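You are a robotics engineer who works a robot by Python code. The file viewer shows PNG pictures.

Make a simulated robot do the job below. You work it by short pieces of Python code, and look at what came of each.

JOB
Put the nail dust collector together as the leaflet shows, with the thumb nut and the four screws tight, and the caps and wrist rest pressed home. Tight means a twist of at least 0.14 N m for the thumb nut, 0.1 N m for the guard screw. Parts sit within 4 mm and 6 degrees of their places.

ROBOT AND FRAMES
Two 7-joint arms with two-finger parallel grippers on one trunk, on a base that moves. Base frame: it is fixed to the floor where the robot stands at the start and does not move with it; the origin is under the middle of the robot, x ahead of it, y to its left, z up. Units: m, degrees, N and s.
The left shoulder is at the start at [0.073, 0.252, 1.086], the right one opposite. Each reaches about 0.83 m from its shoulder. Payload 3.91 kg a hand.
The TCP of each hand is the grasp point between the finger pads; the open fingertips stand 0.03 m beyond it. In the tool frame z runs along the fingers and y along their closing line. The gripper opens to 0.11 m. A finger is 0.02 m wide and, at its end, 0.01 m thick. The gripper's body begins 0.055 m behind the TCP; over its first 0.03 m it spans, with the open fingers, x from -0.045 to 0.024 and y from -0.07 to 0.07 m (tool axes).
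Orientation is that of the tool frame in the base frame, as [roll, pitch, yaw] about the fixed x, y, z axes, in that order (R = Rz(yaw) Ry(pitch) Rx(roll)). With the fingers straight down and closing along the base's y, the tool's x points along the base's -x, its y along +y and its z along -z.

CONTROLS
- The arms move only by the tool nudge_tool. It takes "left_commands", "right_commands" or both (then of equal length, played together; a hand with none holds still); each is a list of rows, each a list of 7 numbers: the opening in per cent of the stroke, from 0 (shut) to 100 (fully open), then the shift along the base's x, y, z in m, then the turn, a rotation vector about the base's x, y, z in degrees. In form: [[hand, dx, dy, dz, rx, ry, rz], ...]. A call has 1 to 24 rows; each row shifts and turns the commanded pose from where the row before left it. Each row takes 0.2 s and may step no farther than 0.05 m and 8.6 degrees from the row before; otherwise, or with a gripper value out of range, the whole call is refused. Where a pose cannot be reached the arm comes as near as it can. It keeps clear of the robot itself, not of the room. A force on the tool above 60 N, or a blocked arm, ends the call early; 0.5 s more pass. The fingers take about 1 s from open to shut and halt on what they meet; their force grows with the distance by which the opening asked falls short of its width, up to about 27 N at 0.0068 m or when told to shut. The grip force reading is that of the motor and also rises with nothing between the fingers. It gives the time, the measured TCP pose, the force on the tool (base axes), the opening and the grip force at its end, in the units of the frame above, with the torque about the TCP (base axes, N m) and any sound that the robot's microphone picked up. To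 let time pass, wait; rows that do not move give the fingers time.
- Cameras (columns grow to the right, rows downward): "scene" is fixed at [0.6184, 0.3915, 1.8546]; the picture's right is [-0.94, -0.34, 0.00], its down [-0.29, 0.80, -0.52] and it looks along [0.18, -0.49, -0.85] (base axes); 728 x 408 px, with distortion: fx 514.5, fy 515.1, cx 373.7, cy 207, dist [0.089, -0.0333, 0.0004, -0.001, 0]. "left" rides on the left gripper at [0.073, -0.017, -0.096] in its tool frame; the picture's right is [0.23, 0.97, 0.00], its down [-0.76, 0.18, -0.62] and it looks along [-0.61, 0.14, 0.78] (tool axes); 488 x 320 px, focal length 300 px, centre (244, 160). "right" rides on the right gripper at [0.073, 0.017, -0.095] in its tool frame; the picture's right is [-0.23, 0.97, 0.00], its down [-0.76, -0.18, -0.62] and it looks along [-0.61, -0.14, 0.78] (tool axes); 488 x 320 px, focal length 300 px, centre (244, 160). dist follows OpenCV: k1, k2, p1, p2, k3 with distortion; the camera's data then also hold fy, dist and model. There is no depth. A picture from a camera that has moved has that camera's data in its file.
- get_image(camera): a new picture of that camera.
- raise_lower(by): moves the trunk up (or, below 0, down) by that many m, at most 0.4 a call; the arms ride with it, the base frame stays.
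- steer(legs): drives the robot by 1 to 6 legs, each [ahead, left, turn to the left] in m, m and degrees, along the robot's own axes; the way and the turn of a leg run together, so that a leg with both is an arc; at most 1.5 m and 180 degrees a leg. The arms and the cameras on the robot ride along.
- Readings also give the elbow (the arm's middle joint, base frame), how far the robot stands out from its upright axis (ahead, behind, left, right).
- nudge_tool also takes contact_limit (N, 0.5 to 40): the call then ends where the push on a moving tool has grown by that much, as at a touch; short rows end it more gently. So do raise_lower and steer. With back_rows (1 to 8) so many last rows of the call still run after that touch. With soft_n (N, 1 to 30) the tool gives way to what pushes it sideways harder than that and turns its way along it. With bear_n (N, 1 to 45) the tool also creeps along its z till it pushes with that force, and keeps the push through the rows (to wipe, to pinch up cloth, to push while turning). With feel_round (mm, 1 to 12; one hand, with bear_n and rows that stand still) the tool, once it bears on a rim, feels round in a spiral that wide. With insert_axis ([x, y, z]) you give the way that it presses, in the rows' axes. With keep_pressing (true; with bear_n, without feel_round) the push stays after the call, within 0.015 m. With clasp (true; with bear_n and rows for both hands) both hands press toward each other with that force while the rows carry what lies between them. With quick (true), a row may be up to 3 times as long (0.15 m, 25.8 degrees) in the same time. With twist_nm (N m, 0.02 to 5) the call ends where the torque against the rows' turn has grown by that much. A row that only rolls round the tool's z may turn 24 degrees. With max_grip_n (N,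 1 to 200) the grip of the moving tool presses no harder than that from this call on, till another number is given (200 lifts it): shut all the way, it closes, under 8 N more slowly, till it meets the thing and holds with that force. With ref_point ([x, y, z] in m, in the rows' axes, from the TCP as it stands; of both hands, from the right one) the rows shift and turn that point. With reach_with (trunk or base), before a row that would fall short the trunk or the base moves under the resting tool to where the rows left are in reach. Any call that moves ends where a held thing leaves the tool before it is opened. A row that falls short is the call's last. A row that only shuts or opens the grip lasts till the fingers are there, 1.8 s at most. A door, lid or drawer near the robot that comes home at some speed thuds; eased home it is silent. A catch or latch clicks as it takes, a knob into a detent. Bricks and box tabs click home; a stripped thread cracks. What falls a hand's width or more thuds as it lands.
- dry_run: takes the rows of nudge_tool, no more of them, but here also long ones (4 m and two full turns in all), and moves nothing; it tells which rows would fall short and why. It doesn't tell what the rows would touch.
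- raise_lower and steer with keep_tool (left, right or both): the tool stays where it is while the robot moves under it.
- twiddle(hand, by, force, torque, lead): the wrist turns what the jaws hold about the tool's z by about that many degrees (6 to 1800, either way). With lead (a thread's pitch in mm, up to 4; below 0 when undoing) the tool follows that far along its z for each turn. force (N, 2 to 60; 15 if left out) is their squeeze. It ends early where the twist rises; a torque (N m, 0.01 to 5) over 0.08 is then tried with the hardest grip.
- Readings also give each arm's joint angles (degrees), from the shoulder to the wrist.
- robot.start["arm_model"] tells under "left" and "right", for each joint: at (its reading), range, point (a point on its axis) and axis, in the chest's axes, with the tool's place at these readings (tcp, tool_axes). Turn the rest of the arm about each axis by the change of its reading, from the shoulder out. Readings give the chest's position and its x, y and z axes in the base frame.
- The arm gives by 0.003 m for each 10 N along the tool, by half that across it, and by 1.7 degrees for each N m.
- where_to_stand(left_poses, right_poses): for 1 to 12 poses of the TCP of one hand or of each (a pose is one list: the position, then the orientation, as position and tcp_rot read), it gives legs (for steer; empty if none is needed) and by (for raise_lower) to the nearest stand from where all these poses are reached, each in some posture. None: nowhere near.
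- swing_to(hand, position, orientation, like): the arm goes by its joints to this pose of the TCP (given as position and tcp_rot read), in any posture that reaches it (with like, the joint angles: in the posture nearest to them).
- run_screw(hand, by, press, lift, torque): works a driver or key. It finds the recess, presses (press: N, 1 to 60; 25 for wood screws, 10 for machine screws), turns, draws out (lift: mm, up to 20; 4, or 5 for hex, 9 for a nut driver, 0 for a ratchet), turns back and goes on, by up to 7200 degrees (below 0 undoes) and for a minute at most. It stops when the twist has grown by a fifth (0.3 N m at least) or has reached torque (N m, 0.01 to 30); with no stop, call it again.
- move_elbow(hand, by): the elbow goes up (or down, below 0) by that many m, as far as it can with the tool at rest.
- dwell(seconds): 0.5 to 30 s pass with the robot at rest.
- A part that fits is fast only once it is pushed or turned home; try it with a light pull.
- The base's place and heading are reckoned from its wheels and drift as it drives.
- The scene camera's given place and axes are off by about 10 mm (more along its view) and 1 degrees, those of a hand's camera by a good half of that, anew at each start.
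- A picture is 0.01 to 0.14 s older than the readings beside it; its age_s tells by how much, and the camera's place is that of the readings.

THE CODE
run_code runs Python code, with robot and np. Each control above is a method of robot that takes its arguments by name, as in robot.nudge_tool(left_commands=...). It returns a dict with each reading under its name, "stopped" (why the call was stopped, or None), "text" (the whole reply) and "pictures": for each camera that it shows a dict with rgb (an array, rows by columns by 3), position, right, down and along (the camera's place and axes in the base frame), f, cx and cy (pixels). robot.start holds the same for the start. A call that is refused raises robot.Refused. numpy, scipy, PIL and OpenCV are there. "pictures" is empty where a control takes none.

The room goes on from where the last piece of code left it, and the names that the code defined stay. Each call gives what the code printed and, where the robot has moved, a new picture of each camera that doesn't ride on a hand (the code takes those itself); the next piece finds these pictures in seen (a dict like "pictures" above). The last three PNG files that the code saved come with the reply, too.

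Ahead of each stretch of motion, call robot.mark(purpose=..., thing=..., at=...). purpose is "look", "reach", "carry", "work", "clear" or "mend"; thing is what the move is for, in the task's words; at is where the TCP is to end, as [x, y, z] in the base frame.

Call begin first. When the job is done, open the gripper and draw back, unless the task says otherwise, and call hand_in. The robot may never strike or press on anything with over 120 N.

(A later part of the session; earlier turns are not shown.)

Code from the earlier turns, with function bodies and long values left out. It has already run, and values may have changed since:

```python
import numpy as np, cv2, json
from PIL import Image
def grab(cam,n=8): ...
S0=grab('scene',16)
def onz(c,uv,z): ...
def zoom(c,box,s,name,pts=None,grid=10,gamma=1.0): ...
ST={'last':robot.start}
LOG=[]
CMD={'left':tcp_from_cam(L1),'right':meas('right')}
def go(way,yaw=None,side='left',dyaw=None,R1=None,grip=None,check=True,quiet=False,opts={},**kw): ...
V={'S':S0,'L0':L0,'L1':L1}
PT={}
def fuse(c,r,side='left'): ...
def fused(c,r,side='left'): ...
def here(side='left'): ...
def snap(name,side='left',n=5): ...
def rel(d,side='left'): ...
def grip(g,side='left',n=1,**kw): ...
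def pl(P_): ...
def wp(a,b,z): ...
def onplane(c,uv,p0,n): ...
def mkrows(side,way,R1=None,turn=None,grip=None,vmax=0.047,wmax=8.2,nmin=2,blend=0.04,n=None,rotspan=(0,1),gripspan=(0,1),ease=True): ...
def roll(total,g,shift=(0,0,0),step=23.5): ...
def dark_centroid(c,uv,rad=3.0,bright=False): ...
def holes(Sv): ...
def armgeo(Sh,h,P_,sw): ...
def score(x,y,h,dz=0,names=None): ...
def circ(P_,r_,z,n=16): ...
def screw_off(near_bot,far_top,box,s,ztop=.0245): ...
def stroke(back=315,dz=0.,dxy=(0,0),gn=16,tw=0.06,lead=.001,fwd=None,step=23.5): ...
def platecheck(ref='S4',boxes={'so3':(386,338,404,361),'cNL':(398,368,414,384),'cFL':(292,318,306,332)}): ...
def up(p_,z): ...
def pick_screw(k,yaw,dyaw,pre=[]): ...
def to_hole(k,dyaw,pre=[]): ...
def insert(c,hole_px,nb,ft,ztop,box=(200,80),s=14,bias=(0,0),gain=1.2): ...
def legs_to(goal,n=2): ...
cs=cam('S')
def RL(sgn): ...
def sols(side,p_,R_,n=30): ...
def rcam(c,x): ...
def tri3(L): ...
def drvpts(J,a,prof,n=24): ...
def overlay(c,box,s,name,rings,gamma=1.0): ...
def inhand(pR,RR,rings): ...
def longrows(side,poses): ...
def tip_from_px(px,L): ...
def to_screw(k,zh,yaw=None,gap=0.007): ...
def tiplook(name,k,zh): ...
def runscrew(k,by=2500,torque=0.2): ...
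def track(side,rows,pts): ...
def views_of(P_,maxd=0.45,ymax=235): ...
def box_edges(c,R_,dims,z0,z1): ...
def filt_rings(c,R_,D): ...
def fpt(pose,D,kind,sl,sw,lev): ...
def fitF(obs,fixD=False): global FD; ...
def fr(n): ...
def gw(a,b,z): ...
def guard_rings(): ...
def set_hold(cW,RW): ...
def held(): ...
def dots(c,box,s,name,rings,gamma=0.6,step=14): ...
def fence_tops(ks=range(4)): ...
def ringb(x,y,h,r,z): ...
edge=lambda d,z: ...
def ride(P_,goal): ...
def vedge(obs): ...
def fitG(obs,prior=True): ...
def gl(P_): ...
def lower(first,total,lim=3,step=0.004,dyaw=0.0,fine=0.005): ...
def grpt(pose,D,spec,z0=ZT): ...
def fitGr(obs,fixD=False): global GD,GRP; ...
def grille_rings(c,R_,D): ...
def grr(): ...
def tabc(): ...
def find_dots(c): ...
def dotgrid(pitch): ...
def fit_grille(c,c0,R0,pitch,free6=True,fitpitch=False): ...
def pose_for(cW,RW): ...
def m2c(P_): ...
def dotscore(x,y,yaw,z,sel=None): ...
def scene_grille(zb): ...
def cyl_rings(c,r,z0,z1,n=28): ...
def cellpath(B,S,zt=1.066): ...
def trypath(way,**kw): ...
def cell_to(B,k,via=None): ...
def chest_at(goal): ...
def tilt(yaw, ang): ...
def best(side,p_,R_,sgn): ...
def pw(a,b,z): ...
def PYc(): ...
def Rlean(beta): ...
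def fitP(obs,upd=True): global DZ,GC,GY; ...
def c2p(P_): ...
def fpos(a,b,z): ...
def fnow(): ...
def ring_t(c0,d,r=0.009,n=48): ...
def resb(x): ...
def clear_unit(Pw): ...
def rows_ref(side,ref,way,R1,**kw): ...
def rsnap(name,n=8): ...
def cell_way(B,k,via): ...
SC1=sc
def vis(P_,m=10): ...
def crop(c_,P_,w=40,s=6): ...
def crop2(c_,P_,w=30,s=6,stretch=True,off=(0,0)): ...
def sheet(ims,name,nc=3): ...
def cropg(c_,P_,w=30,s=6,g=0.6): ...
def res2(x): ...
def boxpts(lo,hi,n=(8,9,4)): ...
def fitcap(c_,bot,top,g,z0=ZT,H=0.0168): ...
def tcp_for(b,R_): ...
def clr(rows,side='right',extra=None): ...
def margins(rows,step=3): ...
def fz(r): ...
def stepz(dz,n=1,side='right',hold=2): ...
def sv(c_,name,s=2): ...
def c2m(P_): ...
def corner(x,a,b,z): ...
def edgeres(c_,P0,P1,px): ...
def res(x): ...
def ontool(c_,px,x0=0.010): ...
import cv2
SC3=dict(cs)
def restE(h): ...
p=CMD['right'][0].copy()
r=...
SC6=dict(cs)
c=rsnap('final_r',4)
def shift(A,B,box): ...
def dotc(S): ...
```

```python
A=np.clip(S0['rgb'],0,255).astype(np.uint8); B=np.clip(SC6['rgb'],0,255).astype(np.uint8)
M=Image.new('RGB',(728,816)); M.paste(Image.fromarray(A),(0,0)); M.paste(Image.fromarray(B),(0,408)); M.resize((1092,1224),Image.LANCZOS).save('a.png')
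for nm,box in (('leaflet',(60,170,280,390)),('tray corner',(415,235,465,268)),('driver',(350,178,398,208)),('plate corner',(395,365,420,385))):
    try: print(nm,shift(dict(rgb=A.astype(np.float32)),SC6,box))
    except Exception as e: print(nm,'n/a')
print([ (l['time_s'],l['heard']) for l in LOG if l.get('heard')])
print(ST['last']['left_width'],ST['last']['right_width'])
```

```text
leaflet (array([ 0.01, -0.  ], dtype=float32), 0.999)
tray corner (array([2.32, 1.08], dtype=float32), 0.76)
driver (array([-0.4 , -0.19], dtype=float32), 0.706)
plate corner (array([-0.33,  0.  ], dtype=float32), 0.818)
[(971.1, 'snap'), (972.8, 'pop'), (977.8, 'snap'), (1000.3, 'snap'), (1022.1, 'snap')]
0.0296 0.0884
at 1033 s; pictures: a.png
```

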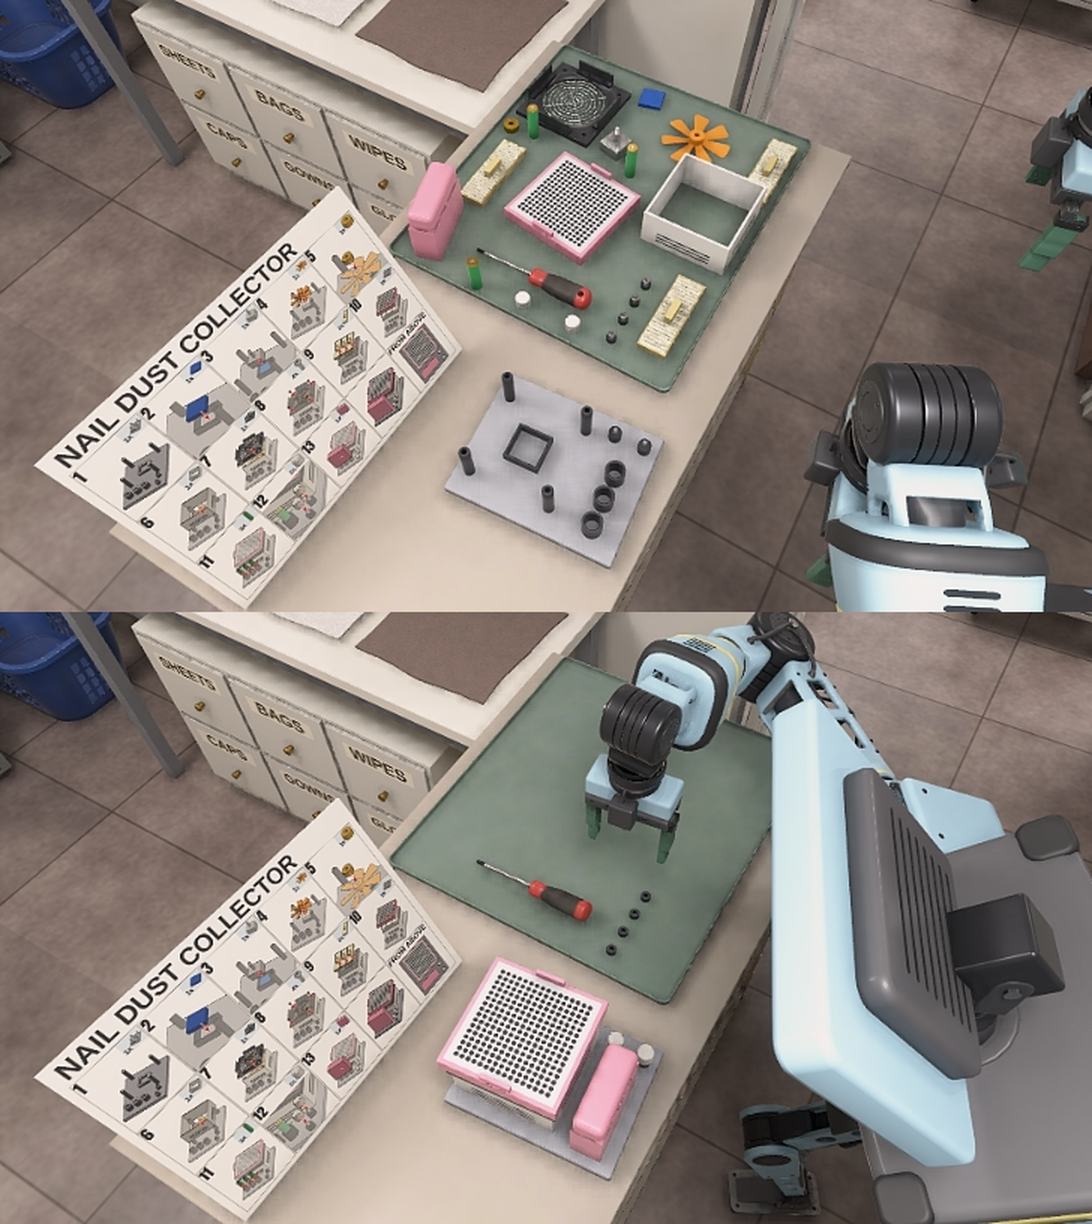

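```python
import re
for l in LOG:
    t=l.get('text','')
    hits=[x for x in t.split('\n') if re.search(r'twist|tight|rolled|turned',x) and 'allow a turn' not in x]
    if hits: print(l['time_s'],' | '.join(hits)[:330])
```

```text
130.6 fingers rolled: 516.0
198.2 fingers rolled: 378.0
446.3 turned: 4.0 | stopped: the twist has grown
505.0 turned: 938.0
555.7 turned: 473.0 | stopped: the twist has grown
624.1 turned: 786.0
668.4 turned: 905.0 | stopped: the twist has grown
735.6 turned: 938.0
782.2 turned: 690.0 | stopped: the twist has grown
at 1033 s; pictures: none, as the robot has not moved
```

```python
for l in LOG:
    if 95<l['time_s']<235 or 380<l['time_s']<450:
        ex={k:v for k,v in l.items() if not re.match(r'(left|right)[_ ]|text|time_s|trunk|robot x|stands|chest',k) and v is not None}
        print(l['time_s'],l['left_position'],l['left_torque'],l['left_width'],ex)
```

```text
130.6 [0.7988, 0.0486, 0.9573] [0.0, -0.01, -0.01] 0.0394 {'fingers rolled': 516.0, 'strokes': 9}
135.2 [0.7996, 0.0475, 0.9568] [0.0, 0.0, -0.02] 0.0255 {}
139.4 [0.7987, 0.0468, 0.9552] [0.03, 0.0, 0.05] 0.0243 {}
198.2 [0.7989, 0.0467, 0.9548] [0.01, 0.01, 0.02] 0.0376 {'fingers rolled': 378.0, 'strokes': 9}
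202.1 [0.7986, 0.048, 0.9547] [-0.01, 0.0, 0.0] 0.0251 {}
204.2 [0.799, 0.048, 0.9546] [-0.01, 0.03, -0.01] 0.0243 {'stopped': 'stopped in row 7 (left hand): the torque grew by the amount asked; the commanded pose is now the measured one', 'stopped in row 7 (left hand)': 'the torque grew by the amount asked; the commanded pose is now the measured one'}
205.7 [0.8003, 0.0487, 0.9537] [0.0, 0.03, -0.01] 0.024 {'stopped': 'stopped in row 6 (left hand): the torque grew by the amount asked; the commanded pose is now the measured one', 'stopped in row 6 (left hand)': 'the torque grew by the amount asked; the commanded pose is now the measured one'}
206.3 [0.8003, 0.0487, 0.9537] [-0.01, 0.01, 0.0] 0.037 {}
210.9 [0.7498, -0.4165, 0.9766] [0.02, -0.04, 0.04] 0.0241 {}
212.5 [0.749, -0.4142, 0.9403] [-0.01, 0.04, 0.01] 0.0176 {}
213.1 [0.749, -0.4142, 0.9403] [-0.01, -0.03, -0.02] 0.0034 {}
217.0 [0.8654, 0.0426, 1.0271] [-0.01, -0.08, 0.0] 0.0034 {}
221.7 [0.8678, 0.0423, 0.9505] [0.07, -0.05, -0.01] 0.0031 {'stopped': "stopped in row 20 (left hand): the force on the tool changed by as much as was asked; the commanded pose now lies on the row's line, as far along as the tool got", 'stopped in row 20 (left hand)': "the force on the tool changed by as much as was asked; the commanded pose now lies on the row's line, as far along as the tool got"}
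222.3 [0.8678, 0.0423, 0.9504] [0.0, 0.01, 0.0] 0.0125 {}
227.0 [0.9461, -0.6602, 0.9447] [0.01, 0.04, 0.0] 0.0173 {}
228.2 [0.9456, -0.6571, 0.9089] [0.02, -0.02, 0.0] 0.0173 {}
228.8 [0.9459, -0.6574, 0.911] [-0.02, -0.01, 0.05] 0.0031 {}
233.7 [0.7942, -0.0255, 0.9968] [-0.1, 0.0, -0.02] 0.0029 {}
380.9 [0.7359, -0.0041, 0.9868] [0.0, 0.05, 0.02] 0.0101 {}
382.8 [0.7369, -0.0035, 0.9765] [-0.02, -0.02, 0.03] 0.0101 {'stopped': "stopped in row 7 (left hand): the force on the tool changed by as much as was asked; the commanded pose now lies on the row's line, as far along as the tool got", 'stopped in row 7 (left hand)': "the force on the tool changed by as much as was asked; the commanded pose now lies on the row's line, as far along as the tool got"}
386.8 [0.7368, -0.0049, 0.9744] [-0.01, 0.08, -0.01] 0.0101 {}
387.5 [0.7381, -0.005, 0.973] [0.03, 0.0, -0.02] 0.0179 {}
391.8 [0.8253, -0.0098, 1.0833] [0.04, 0.02, -0.01] 0.052 {}
398.0 [0.8245, -0.0096, 1.0841] [0.0, 0.0, 0.02] 0.052 {}
399.9 [0.8244, -0.0094, 1.0843] [0.0, 0.0, -0.03] 0.052 {}
400.5 [0.8244, -0.0093, 1.0842] [0.03, -0.01, 0.03] 0.052 {}
403.1 [0.8248, -0.0093, 1.0836] [-0.01, -0.01, 0.0] 0.052 {'stopped': 'stopped in row 11 (right hand): the held thing left the tool; the commanded pose is now the measured one', 'stopped in row 11 (right hand)': 'the held thing left the tool; the commanded pose is now the measured one'}
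405.5 [0.8244, -0.0094, 1.0838] [0.0, -0.02, 0.0] 0.052 {}
406.3 [0.8245, -0.0094, 1.0837] [-0.02, 0.0, 0.02] 0.052 {}
408.0 [0.8246, -0.0094, 1.0837] [-0.01, 0.0, 0.03] 0.052 {}
412.0 [0.8244, -0.0096, 1.0837] [0.0, 0.0, 0.0] 0.052 {}
414.2 [0.781, -0.1648, 1.0853] [-0.02, 0.0, 0.04] 0.052 {}
415.2 [0.7811, -0.1651, 1.0857] [0.0, -0.03, 0.01] 0.0327 {}
417.7 [0.7812, -0.1651, 1.085] [0.09, -0.01, 0.03] 0.0327 {}
422.6 [0.8551, -0.0132, 1.1532] [-0.02, 0.01, -0.02] 0.0327 {}
423.7 [0.8546, -0.0146, 1.141] [-0.03, -0.01, 0.03] 0.0327 {}
446.3 [0.8511, -0.0139, 1.1314] [-0.08, 0.07, 0.02] 0.0326 {'stopped': 'the twist has grown', 'turned': 4.0}
448.6 [0.7493, 0.112, 1.1453] [-0.03, -0.01, 0.0] 0.0326 {}
at 1033 s; pictures: none, as the robot has not moved
```

```python
for l in LOG:
    if 255<l['time_s']<392 or 420<l['time_s']<800:
        ex={k:(v if not isinstance(v,str) else v[:60]) for k,v in l.items() if not re.match(r'(left|right)[_ ]|text|time_s|trunk|robot x|stands|chest|stopped in',k) and v is not None}
        print(l['time_s'],l['left_position'],round(l['left_tcp_rot'][2]),l['left_width'],ex)
print([l['text'][-700:] for l in LOG if l['time_s']==446.3])
```

```text
258.3 [0.8508, -0.013, 0.9759] 135 0.0101 {}
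262.6 [0.851, -0.015, 0.9748] 179 0.01 {}
267.0 [0.8502, -0.0138, 0.9742] 135 0.0101 {}
271.2 [0.851, -0.015, 0.9741] 180 0.0099 {}
275.6 [0.8508, -0.0146, 0.9747] 135 0.01 {}
278.9 [0.8517, -0.0151, 0.9752] 180 0.01 {}
283.9 [0.8511, -0.0136, 0.9734] 135 0.0099 {}
287.3 [0.8508, -0.0145, 0.9735] 179 0.0099 {}
291.9 [0.8506, -0.014, 0.9731] 135 0.01 {}
295.7 [0.851, -0.0154, 0.9726] -150 0.01 {'stopped': 'stopped in row 14 (left hand): the torque grew by the amount'}
298.3 [0.852, -0.016, 0.9741] -80 0.0092 {}
305.5 [0.8522, -0.0156, 0.974] -152 0.0092 {}
309.2 [0.8517, -0.0158, 0.974] 118 0.0092 {}
310.2 [0.8518, -0.0157, 0.9739] 109 0.0091 {'stopped': 'stopped in row 3 (left hand): the torque grew by the amount '}
316.8 [0.8519, -0.0156, 0.9739] 74 0.0091 {}
317.6 [0.8522, -0.0162, 0.9737] 74 0.0163 {}
321.1 [0.744, -0.1914, 0.9288] -10 0.0189 {}
322.7 [0.7452, -0.1925, 0.9066] -10 0.0189 {}
323.8 [0.7452, -0.1927, 0.9066] -10 0.0102 {}
328.7 [0.8621, 0.1007, 0.9935] 115 0.0102 {}
331.1 [0.8622, 0.0999, 0.9782] 115 0.0102 {'stopped': 'stopped in row 9 (left hand): the force on the tool changed '}
334.8 [0.8619, 0.0993, 0.9749] -156 0.0102 {}
335.3 [0.8641, 0.0998, 0.9742] -156 0.0159 {}
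341.2 [0.7383, -0.2268, 0.9307] -10 0.0191 {}
342.8 [0.7386, -0.2271, 0.9053] -10 0.0191 {}
344.4 [0.7385, -0.2271, 0.9052] -10 0.0102 {}
346.9 [0.769, -0.1301, 1.0021] -10 0.0102 {}
355.0 [0.7696, -0.1326, 1.0011] -10 0.0102 {}
358.7 [0.7477, 0.1094, 0.9953] 100 0.0102 {}
361.2 [0.7473, 0.1103, 0.9769] 100 0.0102 {'stopped': 'stopped in row 10 (left hand): the force on the tool changed'}
365.5 [0.7488, 0.111, 0.9758] 140 0.0102 {}
366.2 [0.7498, 0.111, 0.9747] 140 0.0161 {}
373.3 [0.7319, -0.2637, 0.9606] -10 0.019 {}
375.3 [0.73, -0.2634, 0.9059] -10 0.019 {}
376.4 [0.7301, -0.2634, 0.9058] -10 0.0101 {}
380.0 [0.7407, -0.0032, 0.9945] 75 0.0101 {}
380.9 [0.7359, -0.0041, 0.9868] 75 0.0101 {}
382.8 [0.7369, -0.0035, 0.9765] 75 0.0101 {'stopped': 'stopped in row 7 (left hand): the force on the tool changed '}
386.8 [0.7368, -0.0049, 0.9744] 135 0.0101 {}
387.5 [0.7381, -0.005, 0.973] 135 0.0179 {}
391.8 [0.8253, -0.0098, 1.0833] 165 0.052 {}
422.6 [0.8551, -0.0132, 1.1532] -95 0.0327 {}
423.7 [0.8546, -0.0146, 1.141] -95 0.0327 {}
446.3 [0.8511, -0.0139, 1.1314] -48 0.0326 {'stopped': 'the twist has grown', 'turned': 4.0}
448.6 [0.7493, 0.112, 1.1453] -48 0.0326 {}
505.0 [0.7476, 0.1107, 1.1389] 170 0.0325 {'turned': 938.0}
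555.7 [0.7479, 0.1113, 1.1373] -48 0.0325 {'stopped': 'the twist has grown', 'turned': 473.0}
557.6 [0.8603, 0.0979, 1.1499] -48 0.0325 {}
558.2 [0.8626, 0.098, 1.1503] -48 0.0325 {}
624.1 [0.8602, 0.1007, 1.1465] 174 0.0325 {'turned': 786.0}
668.4 [0.8621, 0.1001, 1.1408] -124 0.0325 {'stopped': 'the twist has grown', 'turned': 905.0}
670.7 [0.7348, -0.0047, 1.1527] -95 0.0325 {}
735.6 [0.738, -0.0045, 1.1459] 160 0.0325 {'turned': 938.0}
782.2 [0.7371, -0.0032, 1.1442] -72 0.0325 {'stopped': 'the twist has grown', 'turned': 690.0}
787.2 [0.7836, -0.1534, 1.0846] 165 0.0325 {}
788.8 [0.784, -0.1548, 1.0834] 165 0.0325 {}
790.7 [0.7836, -0.1529, 1.0838] 165 0.0325 {}
791.8 [0.7861, -0.1549, 1.0851] 165 0.0325 {}
797.0 [0.7458, 0.0009, 1.06] -100 0.0397 {}
['t angles: [154.1, 18.6, -104.8, 66.8, -60.5, 99.0, 4.2]\nleft_elbow: [0.6454, 0.205, 1.2559]\nright_position: [0.7573, -0.2595, 1.1545]\nright_tcp_rot: [179.9, -0.2, -105.2]\nright_wrist_force: [-0.4, -0.4, 0.1]\nright_torque: [-0.03, 0.03, 0.01]\nright_width: 0.0548\nright_grasp_force: 0.0\nright_joint angles: [154.7, 25.0, -94.4, 82.4, 119.6, -103.9, -20.0]\nright_elbow: [0.5672, -0.4885, 1.2575]\ntrunk travel left (down, up): [-0.349, 0.166]\nrobot x, y, heading: [0.2719, -0.0944, -5.1]\nstands out: [0.667, 0.307, 0.407, 0.435]\nchest position: [0.3206, -0.0963, 1.095]\nchest axes: [[0.8553, -0.0769, -0.5123], [0.0895, 0.996, -0.0001], [0.5103, -0.0457, 0.8588]]\nturned: 4.0\nstopped: the twist has grown']
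at 1033 s; pictures: none, as the robot has not moved
```

Request:
hand_in()

```text
Handed in.
```

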